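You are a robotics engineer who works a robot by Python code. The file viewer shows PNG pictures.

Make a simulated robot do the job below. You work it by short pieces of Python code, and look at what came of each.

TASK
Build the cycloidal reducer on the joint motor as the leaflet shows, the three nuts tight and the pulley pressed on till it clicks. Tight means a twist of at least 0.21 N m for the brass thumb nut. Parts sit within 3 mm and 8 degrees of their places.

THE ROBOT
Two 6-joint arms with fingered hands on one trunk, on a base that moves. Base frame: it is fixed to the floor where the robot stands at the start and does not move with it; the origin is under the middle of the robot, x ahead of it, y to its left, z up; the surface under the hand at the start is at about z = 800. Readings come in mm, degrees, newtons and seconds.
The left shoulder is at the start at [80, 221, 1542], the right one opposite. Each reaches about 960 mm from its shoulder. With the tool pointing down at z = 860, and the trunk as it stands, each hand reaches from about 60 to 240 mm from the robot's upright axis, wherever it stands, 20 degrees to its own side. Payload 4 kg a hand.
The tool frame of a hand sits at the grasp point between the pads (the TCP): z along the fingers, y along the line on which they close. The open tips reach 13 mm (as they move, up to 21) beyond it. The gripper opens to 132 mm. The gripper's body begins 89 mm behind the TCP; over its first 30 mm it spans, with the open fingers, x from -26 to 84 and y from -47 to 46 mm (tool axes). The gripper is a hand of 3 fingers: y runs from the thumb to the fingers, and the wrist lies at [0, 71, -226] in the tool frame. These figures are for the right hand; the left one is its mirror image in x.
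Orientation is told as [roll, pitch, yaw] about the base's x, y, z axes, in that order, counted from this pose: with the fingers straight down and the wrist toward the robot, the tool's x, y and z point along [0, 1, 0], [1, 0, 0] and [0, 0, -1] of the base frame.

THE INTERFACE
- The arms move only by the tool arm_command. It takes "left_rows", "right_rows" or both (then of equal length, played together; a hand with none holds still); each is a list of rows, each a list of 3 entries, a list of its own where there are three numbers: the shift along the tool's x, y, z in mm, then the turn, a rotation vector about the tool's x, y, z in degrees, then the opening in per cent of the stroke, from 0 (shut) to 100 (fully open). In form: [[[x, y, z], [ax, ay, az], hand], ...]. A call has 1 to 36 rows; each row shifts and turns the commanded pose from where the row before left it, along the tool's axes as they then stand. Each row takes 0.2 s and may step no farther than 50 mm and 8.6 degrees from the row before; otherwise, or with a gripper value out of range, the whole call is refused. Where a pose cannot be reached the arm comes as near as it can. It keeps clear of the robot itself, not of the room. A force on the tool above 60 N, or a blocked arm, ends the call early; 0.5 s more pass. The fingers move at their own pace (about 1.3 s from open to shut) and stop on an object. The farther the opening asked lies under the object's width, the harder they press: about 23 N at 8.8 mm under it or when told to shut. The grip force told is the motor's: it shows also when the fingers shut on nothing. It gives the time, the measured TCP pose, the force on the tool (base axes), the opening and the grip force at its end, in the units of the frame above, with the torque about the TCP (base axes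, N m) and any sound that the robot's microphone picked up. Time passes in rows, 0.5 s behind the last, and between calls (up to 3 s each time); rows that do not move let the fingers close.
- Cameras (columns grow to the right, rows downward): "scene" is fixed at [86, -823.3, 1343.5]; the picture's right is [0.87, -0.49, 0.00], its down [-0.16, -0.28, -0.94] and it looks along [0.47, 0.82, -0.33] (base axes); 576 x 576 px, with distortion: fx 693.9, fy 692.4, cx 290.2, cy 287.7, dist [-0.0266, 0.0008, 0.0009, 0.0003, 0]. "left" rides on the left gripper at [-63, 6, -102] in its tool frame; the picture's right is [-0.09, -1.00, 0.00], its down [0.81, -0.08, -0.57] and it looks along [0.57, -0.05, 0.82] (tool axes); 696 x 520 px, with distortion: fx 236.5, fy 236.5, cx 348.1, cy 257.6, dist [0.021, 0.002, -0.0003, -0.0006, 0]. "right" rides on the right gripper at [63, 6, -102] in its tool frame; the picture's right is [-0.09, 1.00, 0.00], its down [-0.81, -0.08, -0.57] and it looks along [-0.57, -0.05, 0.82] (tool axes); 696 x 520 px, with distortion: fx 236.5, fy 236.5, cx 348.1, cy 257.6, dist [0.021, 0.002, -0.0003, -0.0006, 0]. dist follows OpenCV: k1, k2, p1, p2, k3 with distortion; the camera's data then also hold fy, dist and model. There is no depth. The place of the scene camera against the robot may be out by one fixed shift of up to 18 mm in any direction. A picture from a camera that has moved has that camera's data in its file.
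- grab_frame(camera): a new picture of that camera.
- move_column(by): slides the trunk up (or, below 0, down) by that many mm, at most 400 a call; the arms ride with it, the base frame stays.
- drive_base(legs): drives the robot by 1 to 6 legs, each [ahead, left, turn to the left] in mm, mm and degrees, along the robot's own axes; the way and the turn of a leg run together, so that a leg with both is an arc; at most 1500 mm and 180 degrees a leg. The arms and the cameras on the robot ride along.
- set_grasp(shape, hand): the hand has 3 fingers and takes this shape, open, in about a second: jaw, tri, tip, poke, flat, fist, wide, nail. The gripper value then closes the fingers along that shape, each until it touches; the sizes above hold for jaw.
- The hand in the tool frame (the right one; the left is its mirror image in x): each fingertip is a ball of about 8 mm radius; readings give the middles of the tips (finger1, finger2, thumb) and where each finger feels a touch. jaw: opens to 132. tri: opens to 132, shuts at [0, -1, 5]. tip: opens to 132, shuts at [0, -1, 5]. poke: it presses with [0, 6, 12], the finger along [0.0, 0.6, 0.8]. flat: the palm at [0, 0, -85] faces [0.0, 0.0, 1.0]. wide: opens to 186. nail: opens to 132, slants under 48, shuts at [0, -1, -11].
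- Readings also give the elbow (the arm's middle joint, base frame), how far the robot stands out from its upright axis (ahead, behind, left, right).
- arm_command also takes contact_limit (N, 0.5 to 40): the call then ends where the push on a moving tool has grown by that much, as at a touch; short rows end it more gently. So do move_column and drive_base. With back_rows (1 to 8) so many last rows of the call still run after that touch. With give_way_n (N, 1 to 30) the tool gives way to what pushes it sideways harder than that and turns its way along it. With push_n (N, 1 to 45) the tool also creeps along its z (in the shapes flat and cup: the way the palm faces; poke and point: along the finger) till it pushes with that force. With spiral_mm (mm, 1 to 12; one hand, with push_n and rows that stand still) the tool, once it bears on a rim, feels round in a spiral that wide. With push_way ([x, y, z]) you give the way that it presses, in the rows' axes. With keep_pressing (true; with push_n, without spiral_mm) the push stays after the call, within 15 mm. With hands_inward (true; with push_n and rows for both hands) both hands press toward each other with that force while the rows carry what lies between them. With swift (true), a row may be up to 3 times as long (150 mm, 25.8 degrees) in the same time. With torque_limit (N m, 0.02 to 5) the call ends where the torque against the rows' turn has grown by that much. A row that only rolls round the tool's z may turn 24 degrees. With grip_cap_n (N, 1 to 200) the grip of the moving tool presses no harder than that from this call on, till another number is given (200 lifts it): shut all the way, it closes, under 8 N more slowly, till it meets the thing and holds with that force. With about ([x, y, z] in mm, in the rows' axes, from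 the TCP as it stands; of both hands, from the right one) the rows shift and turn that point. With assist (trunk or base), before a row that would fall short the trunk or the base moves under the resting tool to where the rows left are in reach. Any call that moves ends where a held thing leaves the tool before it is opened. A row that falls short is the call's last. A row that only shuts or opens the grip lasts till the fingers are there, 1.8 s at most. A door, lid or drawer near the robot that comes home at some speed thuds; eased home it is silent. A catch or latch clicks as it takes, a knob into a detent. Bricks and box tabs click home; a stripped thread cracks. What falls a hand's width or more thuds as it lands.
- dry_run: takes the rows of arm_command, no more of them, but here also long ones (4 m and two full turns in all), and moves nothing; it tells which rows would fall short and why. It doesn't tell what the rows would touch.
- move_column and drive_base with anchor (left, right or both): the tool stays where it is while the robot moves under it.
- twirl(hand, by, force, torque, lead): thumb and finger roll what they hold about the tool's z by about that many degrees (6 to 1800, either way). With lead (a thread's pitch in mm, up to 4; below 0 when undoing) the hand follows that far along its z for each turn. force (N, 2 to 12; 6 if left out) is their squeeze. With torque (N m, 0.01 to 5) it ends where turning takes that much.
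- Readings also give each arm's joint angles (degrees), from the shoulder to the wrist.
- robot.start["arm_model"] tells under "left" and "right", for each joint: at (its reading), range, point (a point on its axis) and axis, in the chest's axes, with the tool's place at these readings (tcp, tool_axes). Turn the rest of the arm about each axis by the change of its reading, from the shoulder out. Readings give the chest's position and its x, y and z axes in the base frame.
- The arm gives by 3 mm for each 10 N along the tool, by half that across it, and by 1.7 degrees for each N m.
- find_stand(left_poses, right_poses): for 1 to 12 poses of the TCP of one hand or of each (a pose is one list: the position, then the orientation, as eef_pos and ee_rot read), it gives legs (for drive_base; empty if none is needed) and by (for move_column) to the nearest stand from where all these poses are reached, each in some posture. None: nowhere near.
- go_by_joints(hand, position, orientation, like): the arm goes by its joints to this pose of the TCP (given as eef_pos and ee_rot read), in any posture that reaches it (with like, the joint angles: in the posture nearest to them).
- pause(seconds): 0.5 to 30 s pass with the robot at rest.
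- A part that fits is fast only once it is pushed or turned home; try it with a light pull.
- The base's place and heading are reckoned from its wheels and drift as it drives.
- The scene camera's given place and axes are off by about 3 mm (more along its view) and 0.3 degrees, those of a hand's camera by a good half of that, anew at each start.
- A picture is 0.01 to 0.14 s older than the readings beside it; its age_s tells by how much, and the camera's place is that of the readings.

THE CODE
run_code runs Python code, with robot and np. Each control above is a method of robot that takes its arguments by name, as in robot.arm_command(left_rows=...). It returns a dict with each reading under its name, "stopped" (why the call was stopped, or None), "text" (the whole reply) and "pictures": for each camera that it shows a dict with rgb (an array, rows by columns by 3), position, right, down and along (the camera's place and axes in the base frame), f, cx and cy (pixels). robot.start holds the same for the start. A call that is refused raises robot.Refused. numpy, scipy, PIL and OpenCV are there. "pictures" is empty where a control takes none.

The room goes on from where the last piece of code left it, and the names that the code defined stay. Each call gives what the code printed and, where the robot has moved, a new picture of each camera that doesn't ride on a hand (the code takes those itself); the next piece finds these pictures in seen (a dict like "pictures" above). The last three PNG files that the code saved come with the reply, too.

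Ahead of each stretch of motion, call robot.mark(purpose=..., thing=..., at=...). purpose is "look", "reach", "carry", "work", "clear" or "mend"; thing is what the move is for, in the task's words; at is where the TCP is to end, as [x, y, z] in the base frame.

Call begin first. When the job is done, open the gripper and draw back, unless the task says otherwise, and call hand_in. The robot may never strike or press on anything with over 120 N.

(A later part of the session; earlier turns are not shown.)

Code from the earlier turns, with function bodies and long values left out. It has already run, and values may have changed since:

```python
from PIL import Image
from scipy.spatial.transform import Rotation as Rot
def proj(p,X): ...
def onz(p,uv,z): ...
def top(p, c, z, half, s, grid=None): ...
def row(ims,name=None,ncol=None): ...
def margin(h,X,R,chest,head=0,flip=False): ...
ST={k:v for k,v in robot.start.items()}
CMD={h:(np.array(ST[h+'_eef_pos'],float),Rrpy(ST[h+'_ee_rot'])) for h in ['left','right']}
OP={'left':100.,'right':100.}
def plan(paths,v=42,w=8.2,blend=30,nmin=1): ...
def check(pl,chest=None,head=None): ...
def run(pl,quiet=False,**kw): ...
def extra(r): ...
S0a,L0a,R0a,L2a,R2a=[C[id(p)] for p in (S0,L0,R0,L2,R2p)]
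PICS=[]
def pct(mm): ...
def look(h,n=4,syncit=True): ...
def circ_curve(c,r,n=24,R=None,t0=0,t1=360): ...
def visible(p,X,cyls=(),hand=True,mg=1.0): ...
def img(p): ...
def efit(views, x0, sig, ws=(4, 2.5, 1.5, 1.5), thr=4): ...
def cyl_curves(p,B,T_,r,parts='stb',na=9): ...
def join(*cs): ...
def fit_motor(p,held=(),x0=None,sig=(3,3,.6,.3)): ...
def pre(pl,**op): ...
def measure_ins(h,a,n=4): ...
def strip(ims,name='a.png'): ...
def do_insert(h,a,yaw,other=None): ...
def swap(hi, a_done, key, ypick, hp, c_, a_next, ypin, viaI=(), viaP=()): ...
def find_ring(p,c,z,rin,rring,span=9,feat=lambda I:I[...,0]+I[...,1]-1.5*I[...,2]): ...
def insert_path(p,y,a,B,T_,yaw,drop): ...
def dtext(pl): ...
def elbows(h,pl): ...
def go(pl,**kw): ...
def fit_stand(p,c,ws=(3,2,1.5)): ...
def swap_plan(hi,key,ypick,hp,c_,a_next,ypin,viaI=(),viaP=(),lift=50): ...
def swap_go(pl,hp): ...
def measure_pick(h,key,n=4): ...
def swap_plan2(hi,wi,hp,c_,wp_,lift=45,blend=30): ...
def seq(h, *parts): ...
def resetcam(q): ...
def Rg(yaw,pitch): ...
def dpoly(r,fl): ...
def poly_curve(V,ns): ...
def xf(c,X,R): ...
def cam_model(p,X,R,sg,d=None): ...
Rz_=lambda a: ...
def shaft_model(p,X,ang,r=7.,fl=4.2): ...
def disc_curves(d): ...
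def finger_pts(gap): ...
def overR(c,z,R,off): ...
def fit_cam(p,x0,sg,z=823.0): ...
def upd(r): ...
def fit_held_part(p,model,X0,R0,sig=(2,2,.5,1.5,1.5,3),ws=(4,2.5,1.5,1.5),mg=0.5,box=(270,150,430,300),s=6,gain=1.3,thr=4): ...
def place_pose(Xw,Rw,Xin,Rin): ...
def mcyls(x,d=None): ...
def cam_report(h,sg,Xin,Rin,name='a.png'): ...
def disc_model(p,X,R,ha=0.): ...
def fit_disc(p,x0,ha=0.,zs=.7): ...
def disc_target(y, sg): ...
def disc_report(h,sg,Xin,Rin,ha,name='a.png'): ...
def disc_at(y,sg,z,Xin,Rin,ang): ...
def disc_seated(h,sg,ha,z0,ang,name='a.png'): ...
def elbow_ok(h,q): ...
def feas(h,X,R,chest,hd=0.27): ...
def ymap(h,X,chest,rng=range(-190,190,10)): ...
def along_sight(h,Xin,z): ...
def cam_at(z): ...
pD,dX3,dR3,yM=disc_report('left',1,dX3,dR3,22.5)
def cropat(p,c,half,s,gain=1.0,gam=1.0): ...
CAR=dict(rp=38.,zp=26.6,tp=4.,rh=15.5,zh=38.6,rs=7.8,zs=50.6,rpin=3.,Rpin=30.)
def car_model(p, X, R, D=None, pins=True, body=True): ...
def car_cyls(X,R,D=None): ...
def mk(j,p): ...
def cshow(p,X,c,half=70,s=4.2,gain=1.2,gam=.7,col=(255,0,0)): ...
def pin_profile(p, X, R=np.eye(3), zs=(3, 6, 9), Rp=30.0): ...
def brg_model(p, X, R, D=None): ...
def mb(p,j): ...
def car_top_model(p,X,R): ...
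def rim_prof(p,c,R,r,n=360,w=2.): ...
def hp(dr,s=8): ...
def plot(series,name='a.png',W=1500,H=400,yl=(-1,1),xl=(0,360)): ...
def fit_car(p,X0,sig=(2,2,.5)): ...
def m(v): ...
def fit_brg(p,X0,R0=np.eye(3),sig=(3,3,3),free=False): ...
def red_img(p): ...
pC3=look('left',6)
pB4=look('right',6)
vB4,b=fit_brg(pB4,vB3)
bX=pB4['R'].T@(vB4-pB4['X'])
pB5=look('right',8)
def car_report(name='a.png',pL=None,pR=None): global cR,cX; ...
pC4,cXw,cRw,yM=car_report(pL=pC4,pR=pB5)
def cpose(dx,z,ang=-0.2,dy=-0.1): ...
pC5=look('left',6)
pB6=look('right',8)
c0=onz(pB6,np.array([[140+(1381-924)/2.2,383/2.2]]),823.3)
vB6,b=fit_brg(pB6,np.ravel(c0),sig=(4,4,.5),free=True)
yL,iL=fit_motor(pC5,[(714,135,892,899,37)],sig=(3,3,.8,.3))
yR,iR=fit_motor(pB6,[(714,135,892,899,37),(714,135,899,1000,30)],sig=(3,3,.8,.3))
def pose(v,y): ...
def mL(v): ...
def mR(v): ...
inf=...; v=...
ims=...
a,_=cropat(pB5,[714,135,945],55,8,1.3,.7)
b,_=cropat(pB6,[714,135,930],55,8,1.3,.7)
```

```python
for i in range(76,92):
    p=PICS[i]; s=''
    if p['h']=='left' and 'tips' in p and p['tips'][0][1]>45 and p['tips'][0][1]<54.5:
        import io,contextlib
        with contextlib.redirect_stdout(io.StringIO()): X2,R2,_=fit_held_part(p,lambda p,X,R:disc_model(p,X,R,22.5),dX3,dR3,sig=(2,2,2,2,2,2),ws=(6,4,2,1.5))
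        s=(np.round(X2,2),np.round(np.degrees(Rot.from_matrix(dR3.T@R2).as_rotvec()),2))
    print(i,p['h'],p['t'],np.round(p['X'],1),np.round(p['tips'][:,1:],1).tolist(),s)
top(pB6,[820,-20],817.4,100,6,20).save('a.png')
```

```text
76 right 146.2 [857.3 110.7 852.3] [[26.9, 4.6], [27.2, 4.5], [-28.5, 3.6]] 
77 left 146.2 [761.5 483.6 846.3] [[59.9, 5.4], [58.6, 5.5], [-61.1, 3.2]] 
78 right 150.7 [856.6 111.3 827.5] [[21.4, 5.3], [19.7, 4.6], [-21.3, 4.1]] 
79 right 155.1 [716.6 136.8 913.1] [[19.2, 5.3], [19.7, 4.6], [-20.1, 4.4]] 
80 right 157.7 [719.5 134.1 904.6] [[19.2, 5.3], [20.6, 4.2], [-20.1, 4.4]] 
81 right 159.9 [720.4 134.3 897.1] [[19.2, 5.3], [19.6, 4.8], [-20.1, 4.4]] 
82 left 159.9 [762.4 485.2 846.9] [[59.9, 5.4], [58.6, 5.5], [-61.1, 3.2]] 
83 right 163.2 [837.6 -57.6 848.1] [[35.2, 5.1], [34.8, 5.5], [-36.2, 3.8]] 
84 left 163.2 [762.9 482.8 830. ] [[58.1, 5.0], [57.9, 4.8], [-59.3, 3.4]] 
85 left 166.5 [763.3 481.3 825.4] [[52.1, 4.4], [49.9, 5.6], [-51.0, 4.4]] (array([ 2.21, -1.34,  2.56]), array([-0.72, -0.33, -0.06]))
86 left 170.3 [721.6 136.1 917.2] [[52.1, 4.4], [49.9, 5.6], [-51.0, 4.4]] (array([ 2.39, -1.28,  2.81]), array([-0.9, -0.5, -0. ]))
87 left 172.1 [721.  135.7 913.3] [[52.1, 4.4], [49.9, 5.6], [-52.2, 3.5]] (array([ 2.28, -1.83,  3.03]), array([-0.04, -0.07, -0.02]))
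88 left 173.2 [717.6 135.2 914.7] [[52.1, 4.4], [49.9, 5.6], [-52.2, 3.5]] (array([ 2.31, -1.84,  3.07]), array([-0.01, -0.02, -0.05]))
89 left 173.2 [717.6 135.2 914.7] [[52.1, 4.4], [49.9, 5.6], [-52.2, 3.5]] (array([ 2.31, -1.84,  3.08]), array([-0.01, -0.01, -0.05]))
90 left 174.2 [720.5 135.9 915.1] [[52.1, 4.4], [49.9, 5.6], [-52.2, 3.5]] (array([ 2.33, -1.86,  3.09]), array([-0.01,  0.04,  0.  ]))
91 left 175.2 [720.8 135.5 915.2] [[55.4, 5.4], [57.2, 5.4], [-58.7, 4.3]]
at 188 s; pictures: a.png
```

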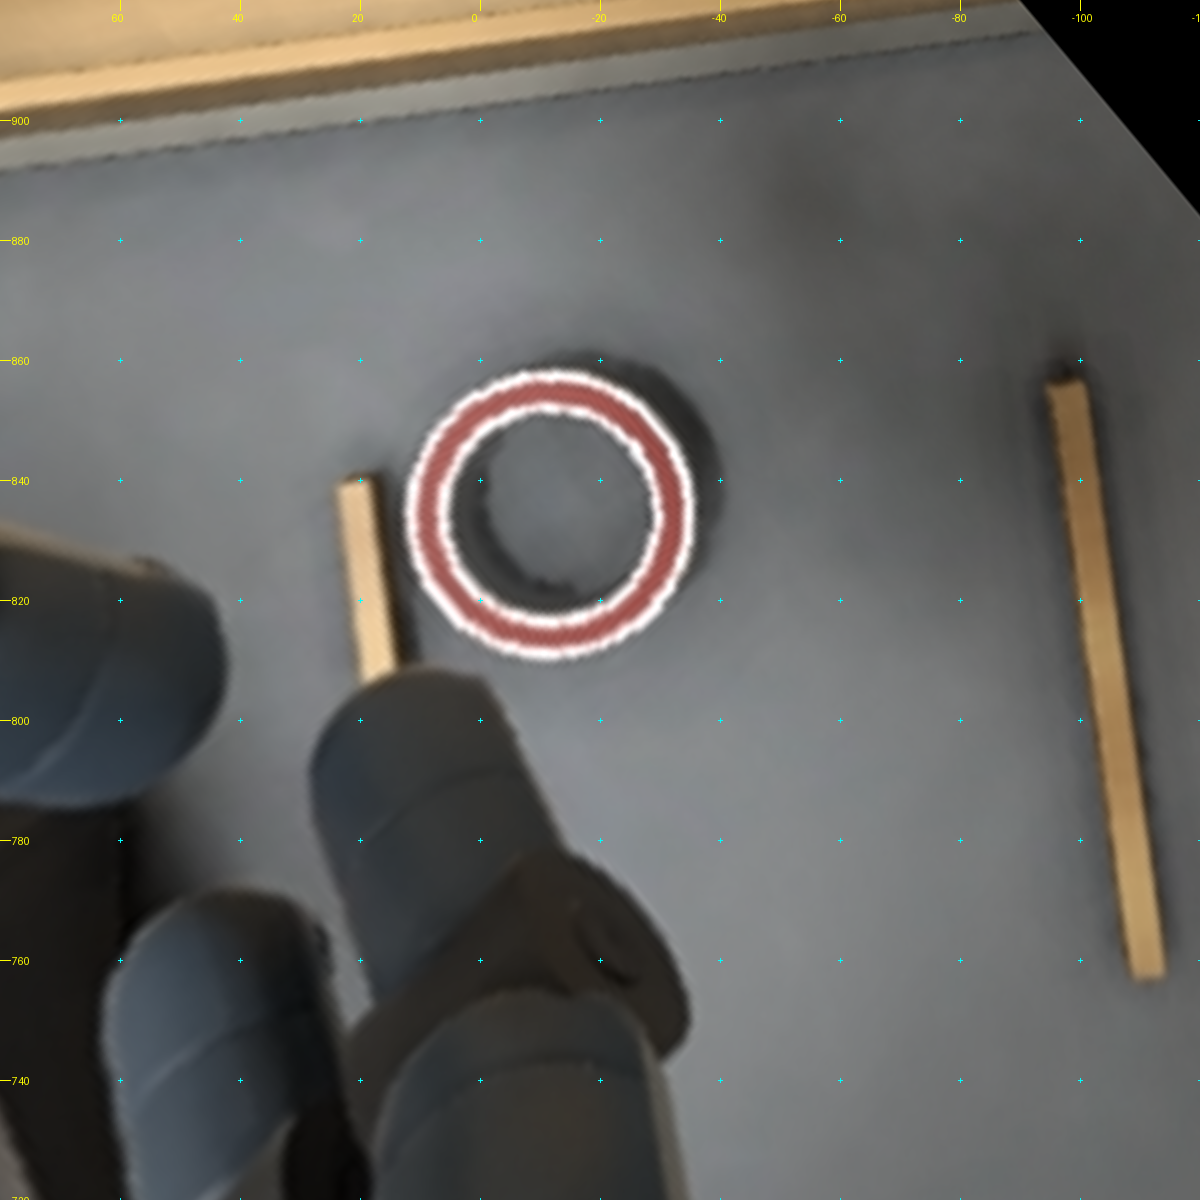

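```python
K0=np.array([639,651.4,824.5]); cand=[]
for i,p in enumerate(PICS):
    d=K0-p['position']; dist=np.linalg.norm(d); uv=proj(p,K0[None])[0]
    if d@np.array(p['along'])>0 and 0<uv[0]<696 and 0<uv[1]<470:
        Q=circ_curve(K0,70,36)[0]; f=visible(p,Q).mean()
        cand.append((round(dist),i,p['h'],p['t'],np.round(uv).tolist(),round(np.degrees(np.arcsin(-d[2]/dist))),round(f,2)))
for c in sorted(cand)[:30]: print(c)
best=[c[1] for c in sorted(cand,key=lambda c:-c[6]/c[0]**1.5)[:8]]; print(best)
row([top(PICS[i],K0[:2],824.5,150,1.55,50) for i in best]+[top(dict(robot.start['pictures']['left'],**{k:v for k,v in PICS[0].items() if k in('dist','fy')}),K0[:2],824.5,150,1.55,50) if False else top(S0a,K0[:2],824.5,150,1.55,50)],'a.png',3)
```

```text
(163, 37, 'left', 55.5, [646.0, 79.0], 46, np.float64(0.42))
(163, 38, 'left', 55.5, [646.0, 79.0], 46, np.float64(0.42))
(163, 39, 'left', 55.5, [646.0, 79.0], 46, np.float64(0.42))
(163, 40, 'left', 55.5, [646.0, 79.0], 46, np.float64(0.42))
(163, 41, 'left', 55.5, [646.0, 79.0], 46, np.float64(0.42))
(179, 35, 'left', 53.2, [572.0, 80.0], 53, np.float64(0.53))
(234, 23, 'left', 36.2, [283.0, 359.0], 31, np.float64(0.5))
(234, 24, 'left', 36.2, [283.0, 359.0], 31, np.float64(0.5))
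(247, 9, 'left', 15.4, [172.0, 345.0], 28, np.float64(0.31))
(252, 0, 'left', 11.4, [229.0, 321.0], 35, np.float64(1.0))
(253, 20, 'left', 33.1, [289.0, 338.0], 35, np.float64(0.53))
(253, 21, 'left', 33.1, [289.0, 338.0], 35, np.float64(0.53))
(255, 2, 'left', 11.4, [229.0, 322.0], 35, np.float64(1.0))
(255, 3, 'left', 11.4, [229.0, 324.0], 35, np.float64(0.28))
(261, 5, 'left', 12.7, [192.0, 321.0], 33, np.float64(0.31))
(262, 7, 'left', 12.7, [193.0, 321.0], 33, np.float64(0.33))
(276, 61, 'left', 98.4, [237.0, 395.0], 22, np.float64(0.33))
(277, 60, 'left', 96.3, [237.0, 395.0], 22, np.float64(0.36))
(286, 59, 'left', 94.1, [239.0, 377.0], 25, np.float64(0.39))
(288, 85, 'left', 166.5, [282.0, 417.0], 21, np.float64(0.33))
(289, 62, 'left', 99.8, [221.0, 359.0], 27, np.float64(0.25))
(290, 84, 'left', 163.2, [284.0, 409.0], 22, np.float64(0.42))
(294, 82, 'left', 159.9, [290.0, 390.0], 25, np.float64(0.64))
(295, 77, 'left', 146.2, [288.0, 391.0], 25, np.float64(0.61))
(399, 97, 'left', 182.6, [132.0, 397.0], 19, np.float64(0.11))
(400, 95, 'left', 179.8, [134.0, 394.0], 20, np.float64(0.06))
(410, 93, 'left', 178.4, [146.0, 376.0], 22, np.float64(0.0))
(562, 16, 'left', 27.8, [146.0, 412.0], 18, np.float64(0.0))
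(570, 14, 'left', 24.9, [161.0, 388.0], 22, np.float64(0.0))
(586, 87, 'left', 172.1, [10.0, 361.0], 19, np.float64(0.25))
[0, 2, 35, 37, 38, 39, 40, 41]
at 188 s; pictures: a.png
```

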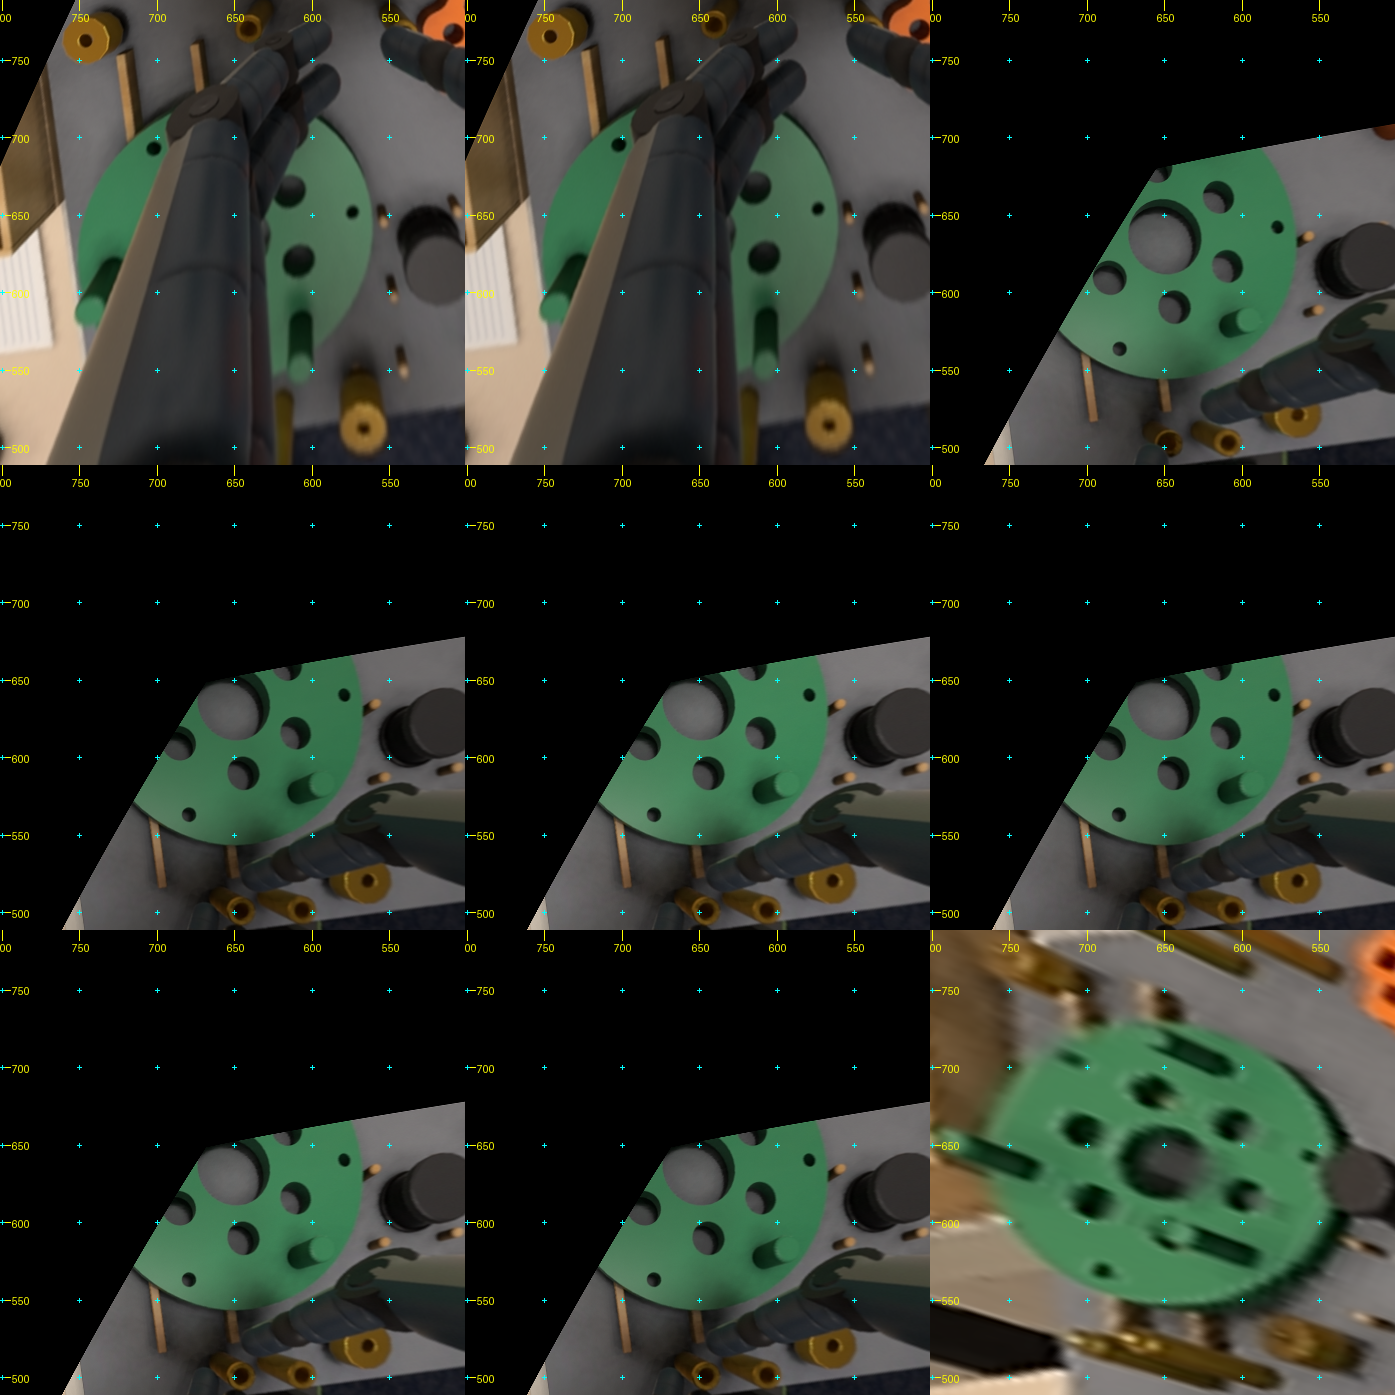

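```python
COV=dict(ro=90.,t=6.,rc=23.7,Rv=47.,rv=9.7,av=0.,Rh=78.75,rh=4.5,Rk=72.,rk=7.,hk=19.,ak=60.)
def cov_model(p,X,R,D=None,knobs=True,wall=True):
    # X: centre of the top face; angle 0 = a stud hole
    D={**COV,**(D or {})}; z=R[:,2]
    def at(r,a): return X+R@[r*np.cos(np.radians(a)),r*np.sin(np.radians(a)),0]
    cs=[cyl_curves(p,X-z*D['t'],X,D['ro'],'tb' if wall else 't',50),circ_curve(X,D['rc'],32,R)]
    for k in range(6): cs.append(circ_curve(at(D['Rv'],D['av']+60*k),D['rv'],16,R))
    for k in range(3):
        cs.append(circ_curve(at(D['Rh'],120*k),D['rh'],12,R))
        if knobs: B=at(D['Rk'],D['ak']+120*k); cs.append(cyl_curves(p,B,B+z*D['hk'],D['rk'],'stbn',7))
    return join(*cs)
def cov_cyls(X,R,D=None):
    D={**COV,**(D or {})}; c=[]
    for k in range(3):
        a=np.radians(D['ak']+120*k); B=X+R@[D['Rk']*np.cos(a),D['Rk']*np.sin(a),0]; c.append((B[0],B[1],B[2],B[2]+D['hk'],D['rk']))
    return c
ims=[]
for i in (35,37,3,23,20,82):
    p=PICS[i]; X=np.array([638.,651,823]); R=Rz_(-87)
    Q=cov_model(p,X,R,dict(av=30))[0]; ims.append(cshow(p,Q[visible(p,Q)],X,130,2.3,1.2,.8))
row(ims,'a.png',3)
```

```text
at 188 s; pictures: a.png
```

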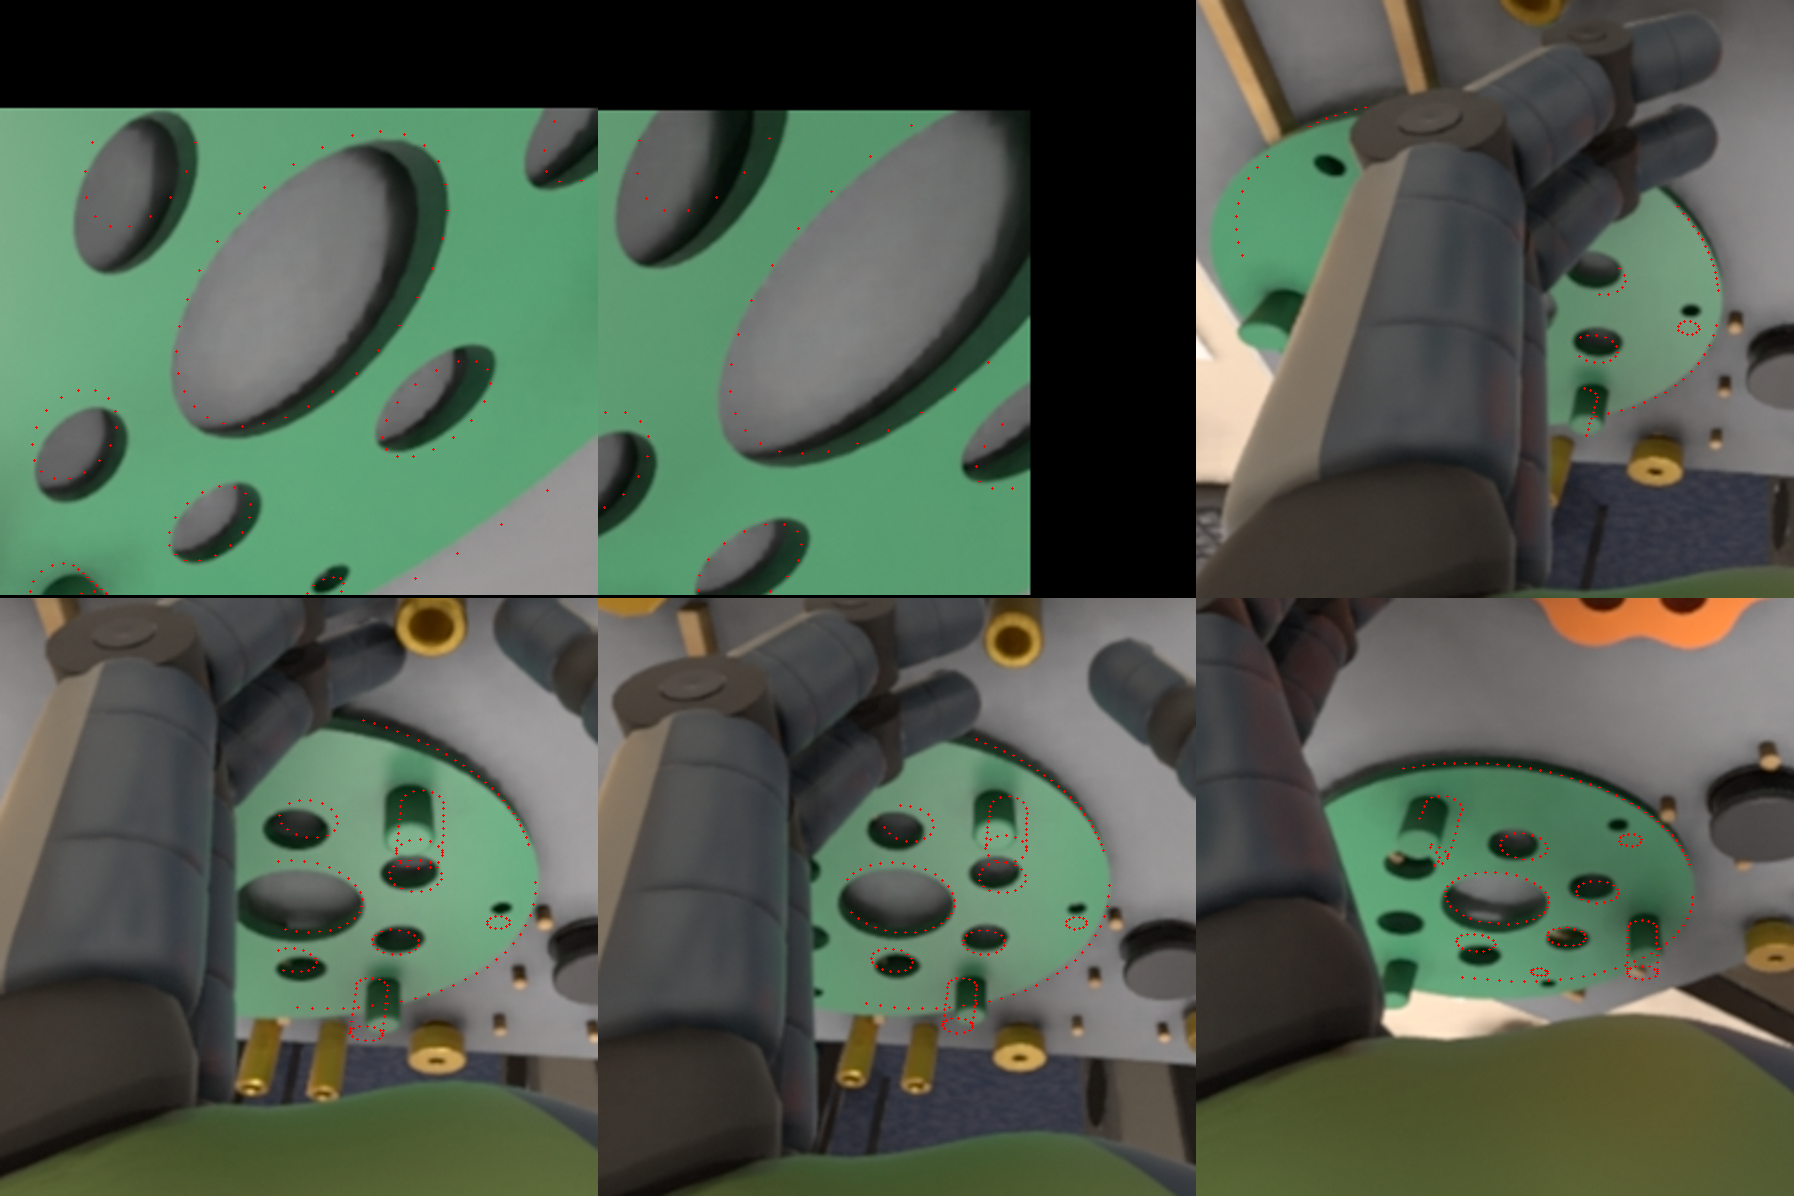

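```python
def green_img(p):
    q=dict(p); a=img(p); g=(a[...,1]-.5*(a[...,0]+a[...,2])); q['f32']=np.dstack([g*2.5,g*2.5,a.mean(-1)*.6]).astype(np.float32); q.pop('g',None); return q
ids=(35,37,3,23,20,82,84,9)
ck=['ro','t','rc','Rv','rv','av','Rh','rh','Rk','rk','hk','ak']
def cpose_(v,j): return v[:3]+v[18+3*j:21+3*j],Rot.from_rotvec(np.radians([v[4],v[5],0])).as_matrix()@Rz_(v[3])
def mkc(j,p):
    return (green_img(p),lambda v:cov_model(p,*cpose_(v,j),dict(zip(ck,v[6:18])),wall=False),lambda v,Q:visible(p,Q,cov_cyls(*cpose_(v,j),dict(zip(ck,v[6:18]))),mg=3))
views=[mkc(j,PICS[i]) for j,i in enumerate(ids)]
COV['av']=30
x0=np.r_[637,652,823,-83,3,0,[COV[k] for k in ck],np.zeros(3*len(ids))]; x0[6+10]=16
sig=np.r_[5,5,4,4,4,4, 3,.01,1,2,1,2,.01,1,4,1,4,2,np.tile([1.2,1.2,.6],len(ids))]
vK,inf=efit(views,x0,sig,ws=(9,7,5,3,2,1.5))
print(vK[:6],dict(zip(ck,np.round(vK[6:18],2).tolist())),vK[18:].reshape(-1,3),inf['n'],inf['med'])
row([cshow(PICS[i],views[j][1](vK)[0][inf['D'][j][0]],vK[:3],130 if j>1 else 200,2.3 if j>1 else 1.5,1.2,.8) for j,i in enumerate(ids)],'a.png',3)
```

```text
[637.07 651.26 824.95 -82.38   4.47   0.58] {'ro': 91.67, 't': 6.0, 'rc': 24.33, 'Rv': 45.81, 'rv': 10.7, 'av': 29.93, 'Rh': 78.75, 'rh': 4.32, 'Rk': 71.75, 'rk': 7.74, 'hk': 15.31, 'ak': 59.89} [[-0.85 -1.61 -0.34]
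 [-1.54 -1.   -0.48]
 [ 0.78  0.05  0.12]
 [ 0.38 -0.46  1.37]
 [ 0.04  0.38  0.52]
 [ 1.18  0.89  0.05]
 [ 0.68  0.92 -0.63]
 [-0.66  0.79 -0.57]] 965 0.22
at 188 s; pictures: a.png
```

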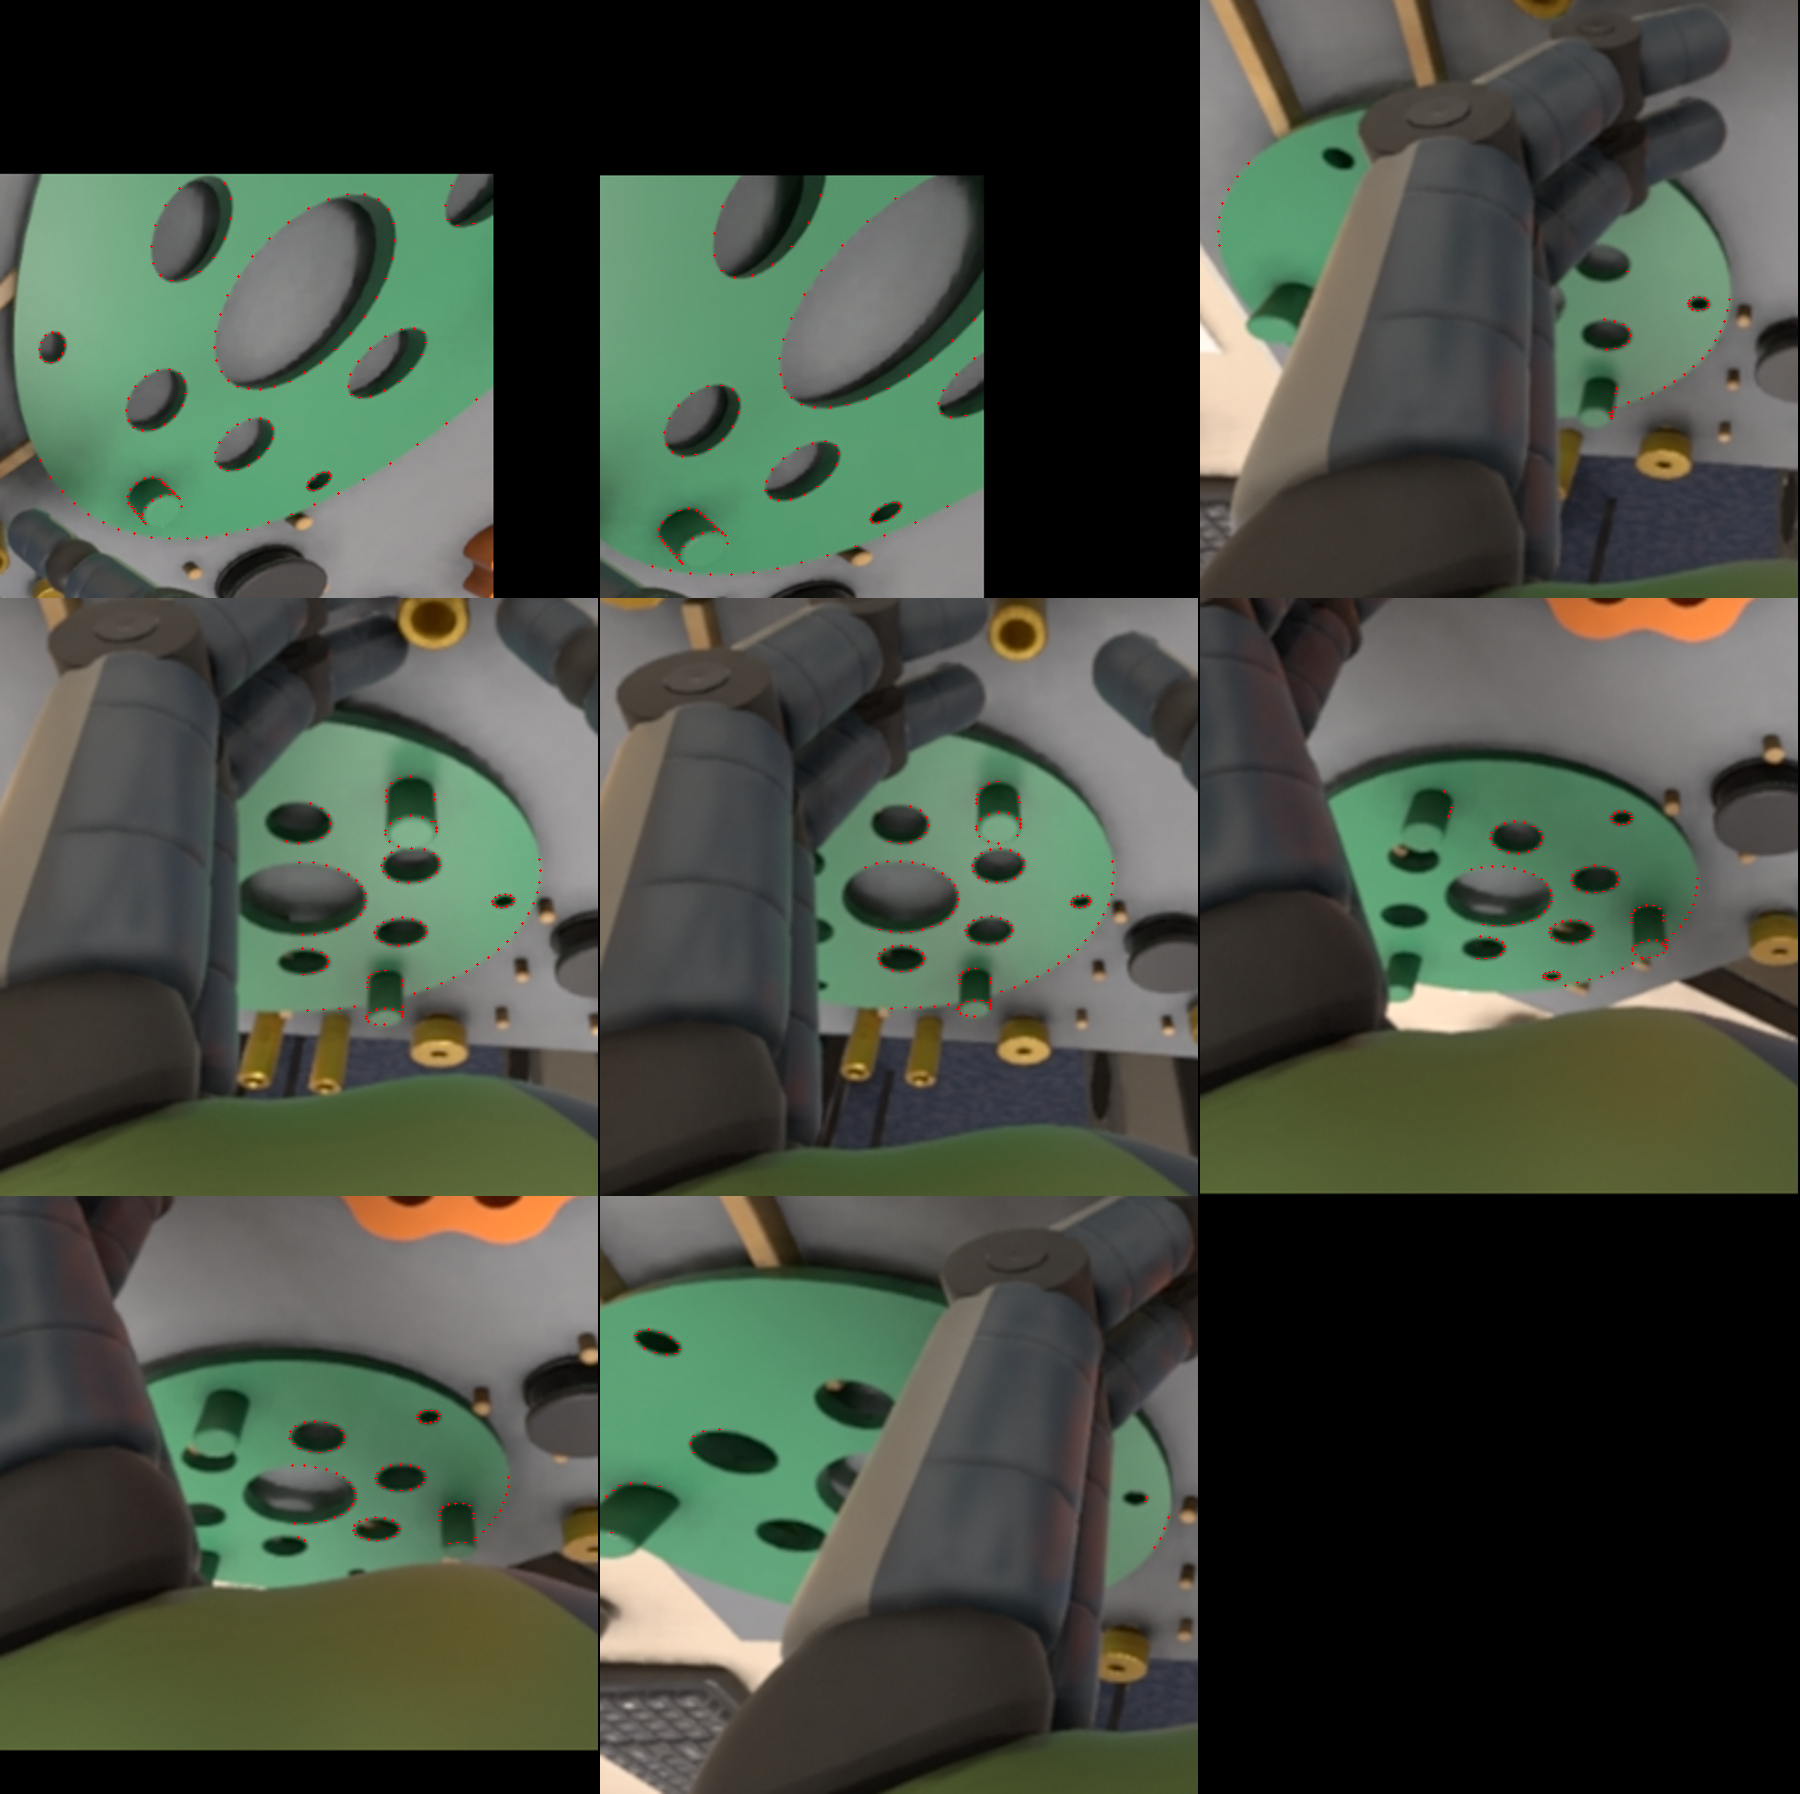

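```python
COV.update(dict(zip(ck,map(float,vK[6:18])))); COV['t']=6.3
row([top(PICS[i],[630,540],819,70,4.4,20) for i in (35,23,82,84,20,3)],'a.png',3)
```

```text
at 188 s; pictures: a.png
```

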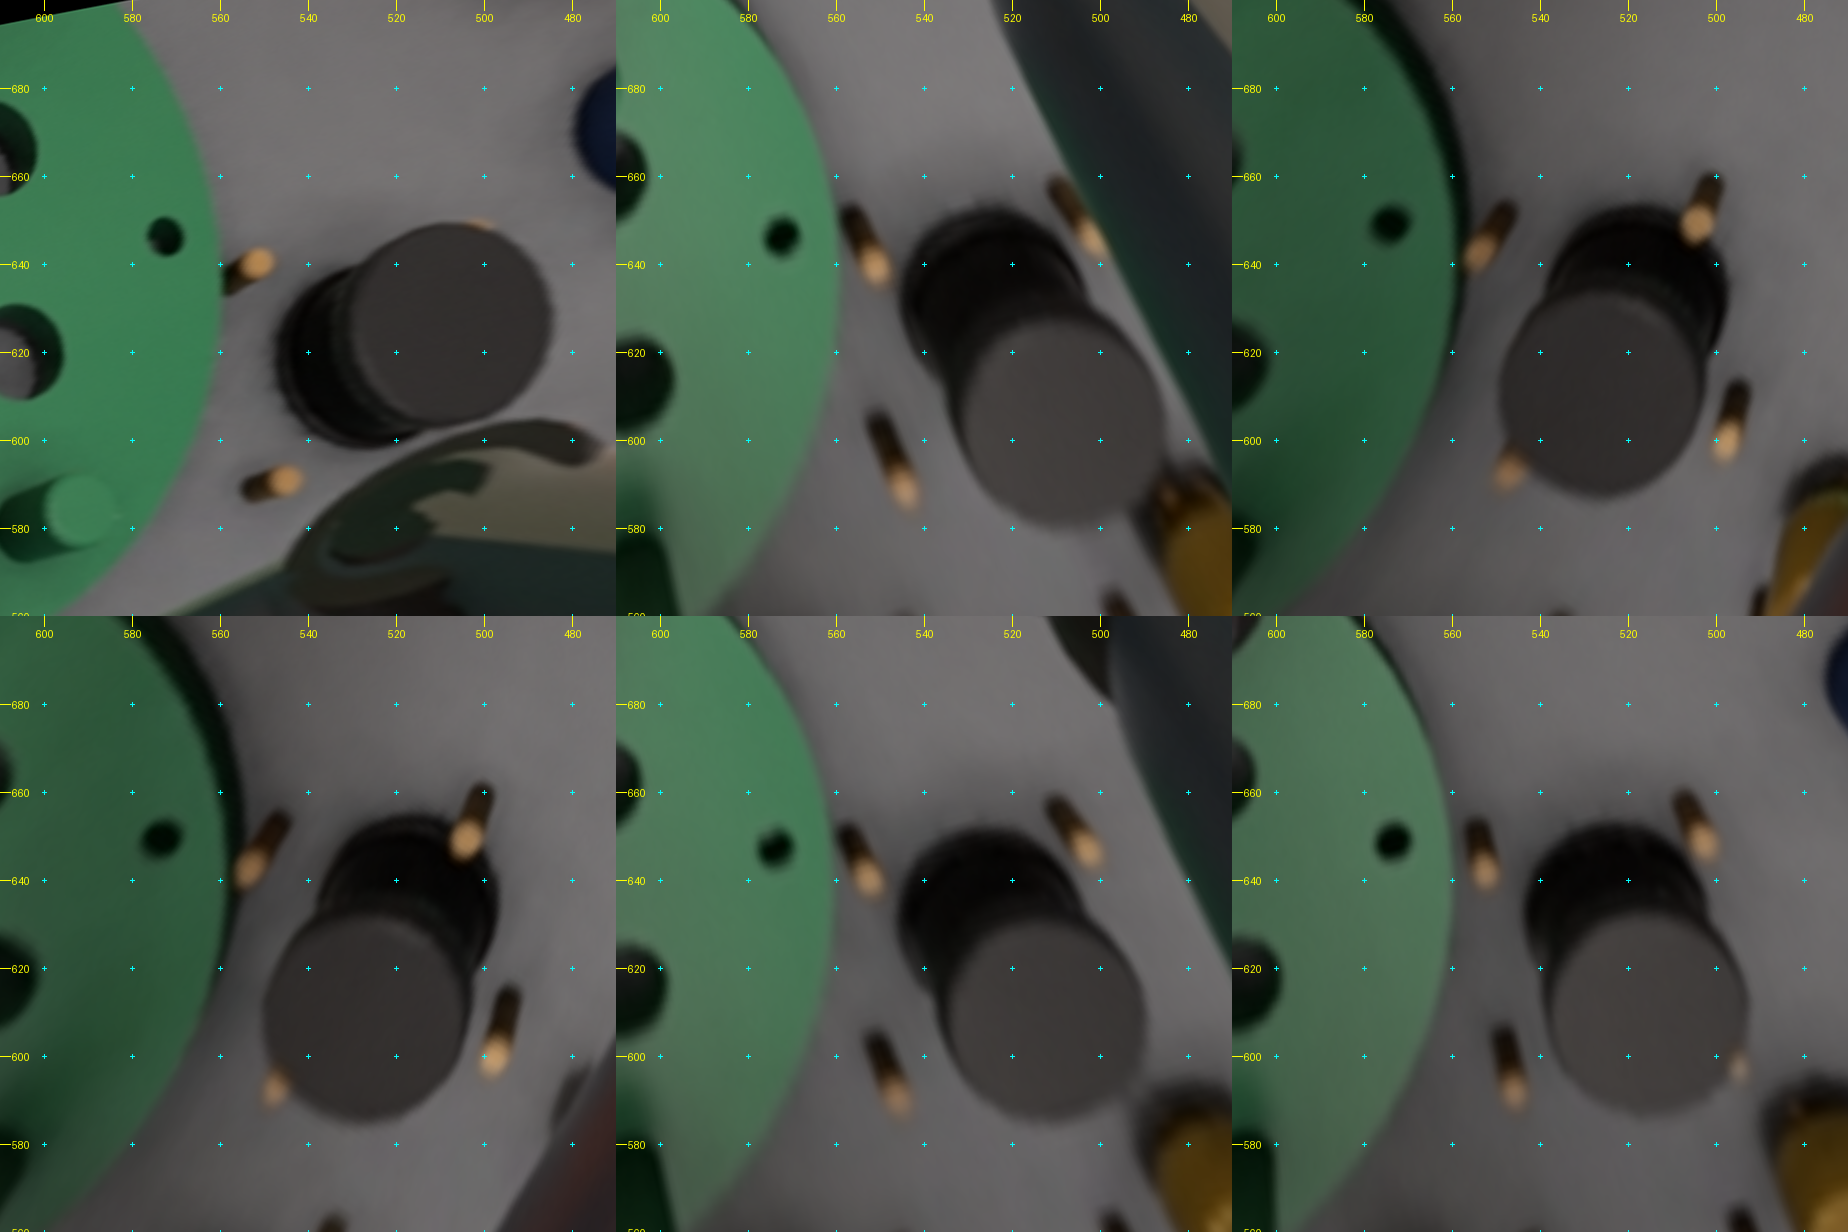

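```python
ch=np.array(ST['chest position'])
RK=Rg(99,-3.8)
for nm,X,R in [('cover',[640,642,822],RK),('cover hover',[640,642,880],RK),('motor',[714,126,905],Rg(92,-3.8)),('motor hi',[714,126,950],Rg(92,-3.8)),('mid',[690,400,950],Rg(95,-3.8))]:
    print(nm,feas('left',np.array(X,float),R,ch),round(margin('left',np.array(X,float),R,ch,.3)[0]))
OP['right']=pct(ST['right_finger_gap']); OP['left']=pct(ST['left_finger_gap'])
X,R=CMD['left']; Xr,Rr=CMD['right']
RR=Rg(-140,-1.2); XR=overR(vB6[:2],836,RR,(-0.4,0.7))
pl=plan({'left':[(X+[0,0,40],None,pct(45)),([690,330,965],Rg(78,-2),pct(90)),([645,610,925],RK,100),([640,640,885],RK,100)],'right':[(XR+[0,0,45],RR,pct(55)),(XR,RR,pct(55))]},v=48,blend=40)
pl=pre(pl,left=pct(28),right=pct(30))
print(len(pl['left'])); check(pl)
robot.mark(purpose='mend',thing='bearing',at=[float(v) for v in XR])
r=go(pl)
pB7=look('right',6); vB7,a=fit_brg(pB7,vB6[:3])
pK1=look('left',6); strip([a,Image.fromarray(pK1['rgb']).resize((1204,900),Image.BICUBIC)])
```

```text
cover True 29
cover hover True 22
motor True 34
motor hi True 30
mid True 37
15
left 15 margins [44, 42, 39, 36, 34, 32, 31, 30, 30, 29, 27, 24, 21, 20, 21] end q [ 21.41 -22.09 107.31  35.21 -93.77  77.  ]
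right 15 margins [28, 29, 30, 32, 33, 35, 36, 38, 39, 41, 42, 44, 45, 46, 47] end q [ 31.6   10.55  65.67  39.74 -67.71  95.99]
left pos [639.9 639.5 885.3] rot [-0.1, -3.5, 98.9] d(cmd) [-0.1 -0.5  0.3] [-0.28 -0.15 -0.11] F [0.0, 0.4, 0.3] T [-0.01, 0.0, 0.01] gap 131.8 grip 0.1
right pos [836.9 -12.9 837. ] rot [-0.3, -1.2, -140.3] d(cmd) [ 0.65 -0.1   1.  ] [ 0.23  0.19 -0.31] F [-0.1, 0.7, -0.9] T [-0.04, 0.01, 0.01] gap 54.5 grip 0.1
t 192.4 stopped None chest [341.5, 391.4, 1539.6]
  > left joints allow a turn about the tool's z of: [40.0, 0.0]
  > right joints allow a turn about the tool's z of: [50.0, -290.0]
bearing [835.66 -13.61 824.47] 96 0.12 in tool [-0.05  0.92 12.32]
at 192 s; pictures: scene, a.png
```

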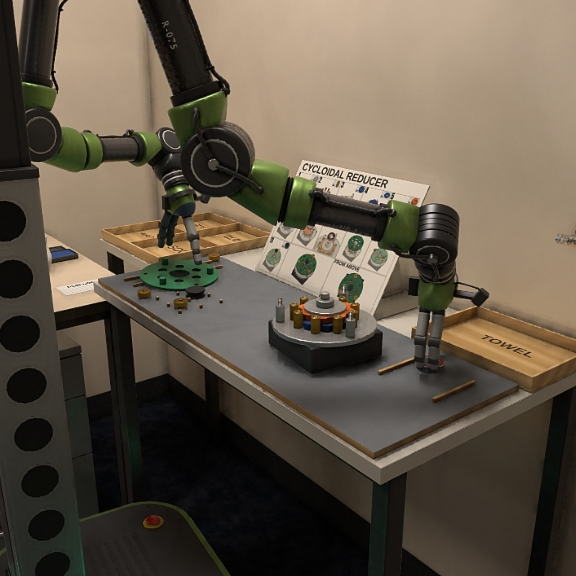

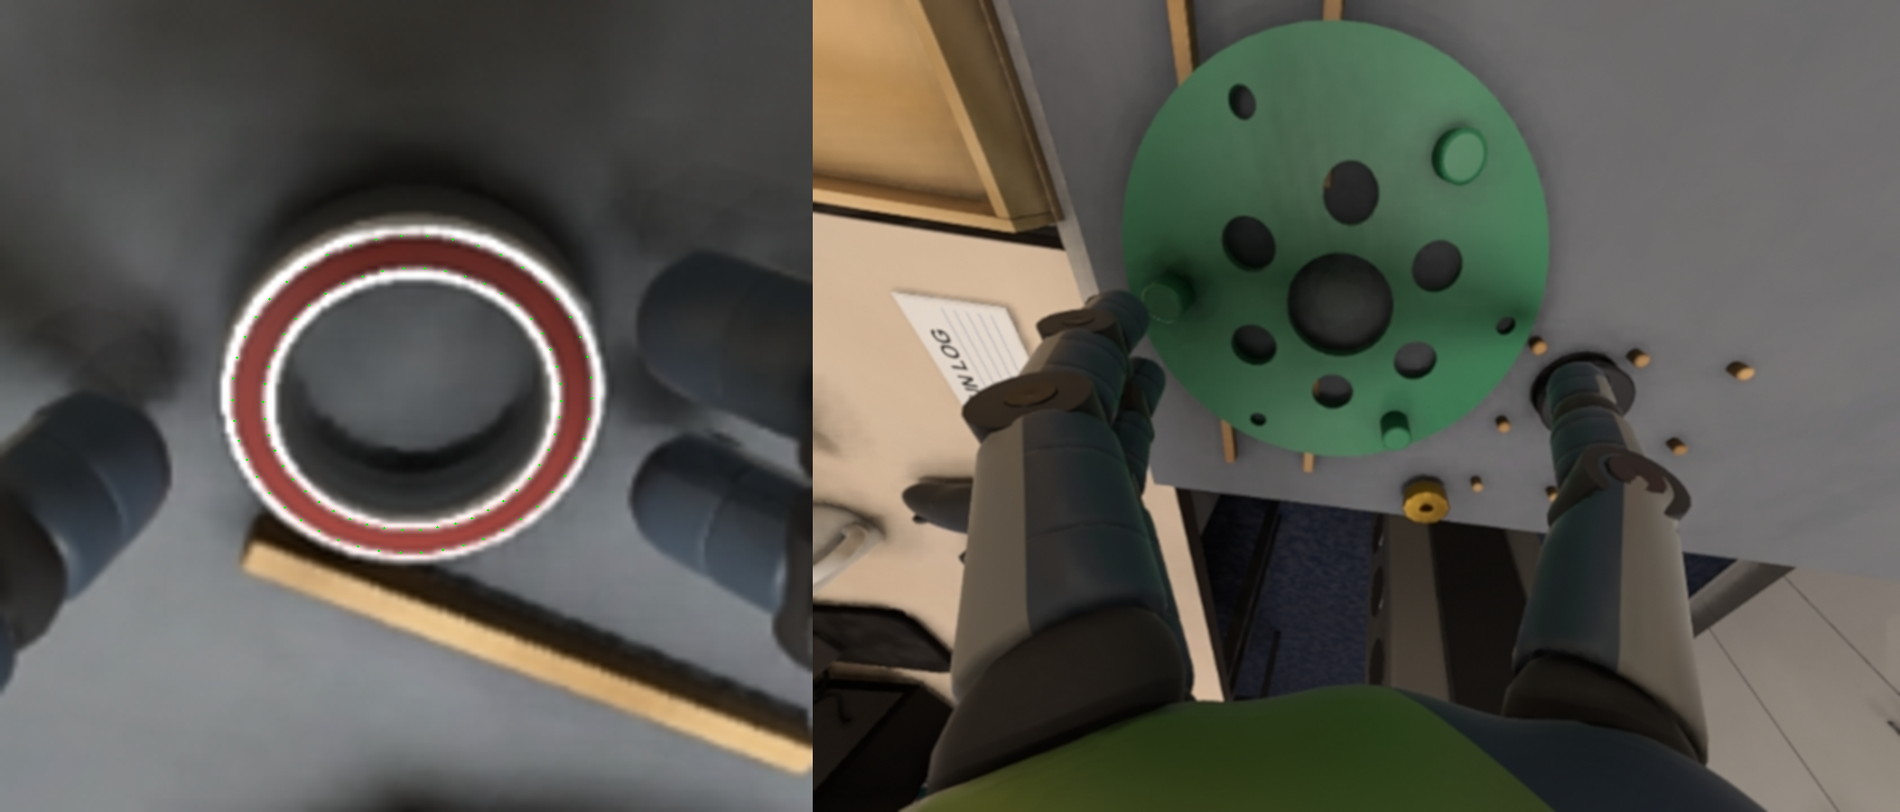

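```python
XR=overR(vB7[:2],829.3,RR,(-0.3,0.7))
robot.mark(purpose='mend',thing='bearing',at=[float(v) for v in XR-[0,0,2.5]])
r=go(plan({'right':[(XR,RR,pct(50))]},v=12),contact_limit=4)
r=run({'right':[(*CMD['right'],OP['right']),(*CMD['right'],OP['right']),(*CMD['right'],0.)]},push_n=3,grip_cap_n=5); extra(r)
pB8=look('right',6); vB8,a=fit_brg(pB8,vB7[:3],free=True); a.save('a.png'); print(ST['right_fingertips'],ST['right_touch'])
```

```text
right pos [835.4 -12.6 829.3] rot [0.2, -0.9, -140.2] d(cmd) [-1.06  0.73  0.  ] [ 0.04 -0.36 -0.2 ] F [-0.5, 0.4, -0.1] T [0.0, -0.01, -0.02] gap 49.2 grip 0.1
t 193.3 stopped None chest [341.5, 391.3, 1539.6]
  > right joints allow a turn about the tool's z of: [50.0, -290.0]
right pos [837.9 -12.6 826.2] rot [0.4, -1.1, -139.7] d(cmd) [0. 0. 0.] [0. 0. 0.] F [0.7, 1.0, 2.2] T [0.09, -0.06, -0.03] gap 42.2 grip 4.8
t 194.8 stopped None chest [341.5, 391.7, 1539.6]
  > right joints allow a turn about the tool's z of: [50.0, -290.0]
bearing [838.98 -16.43 831.79  -6.52   1.7 ] 68 0.25 in tool [ 3.61  1.18 -5.59]
[[12.5, 27.9, 5.9], [-12.4, 27.9, 4.6], [-0.2, -31.1, 3.7]] [[10.2, 22.1, 5.5], [-8.3, 22.2, 4.6], [-1.6, -25.9, 6.1]]
at 195 s; pictures: scene, a.png
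```

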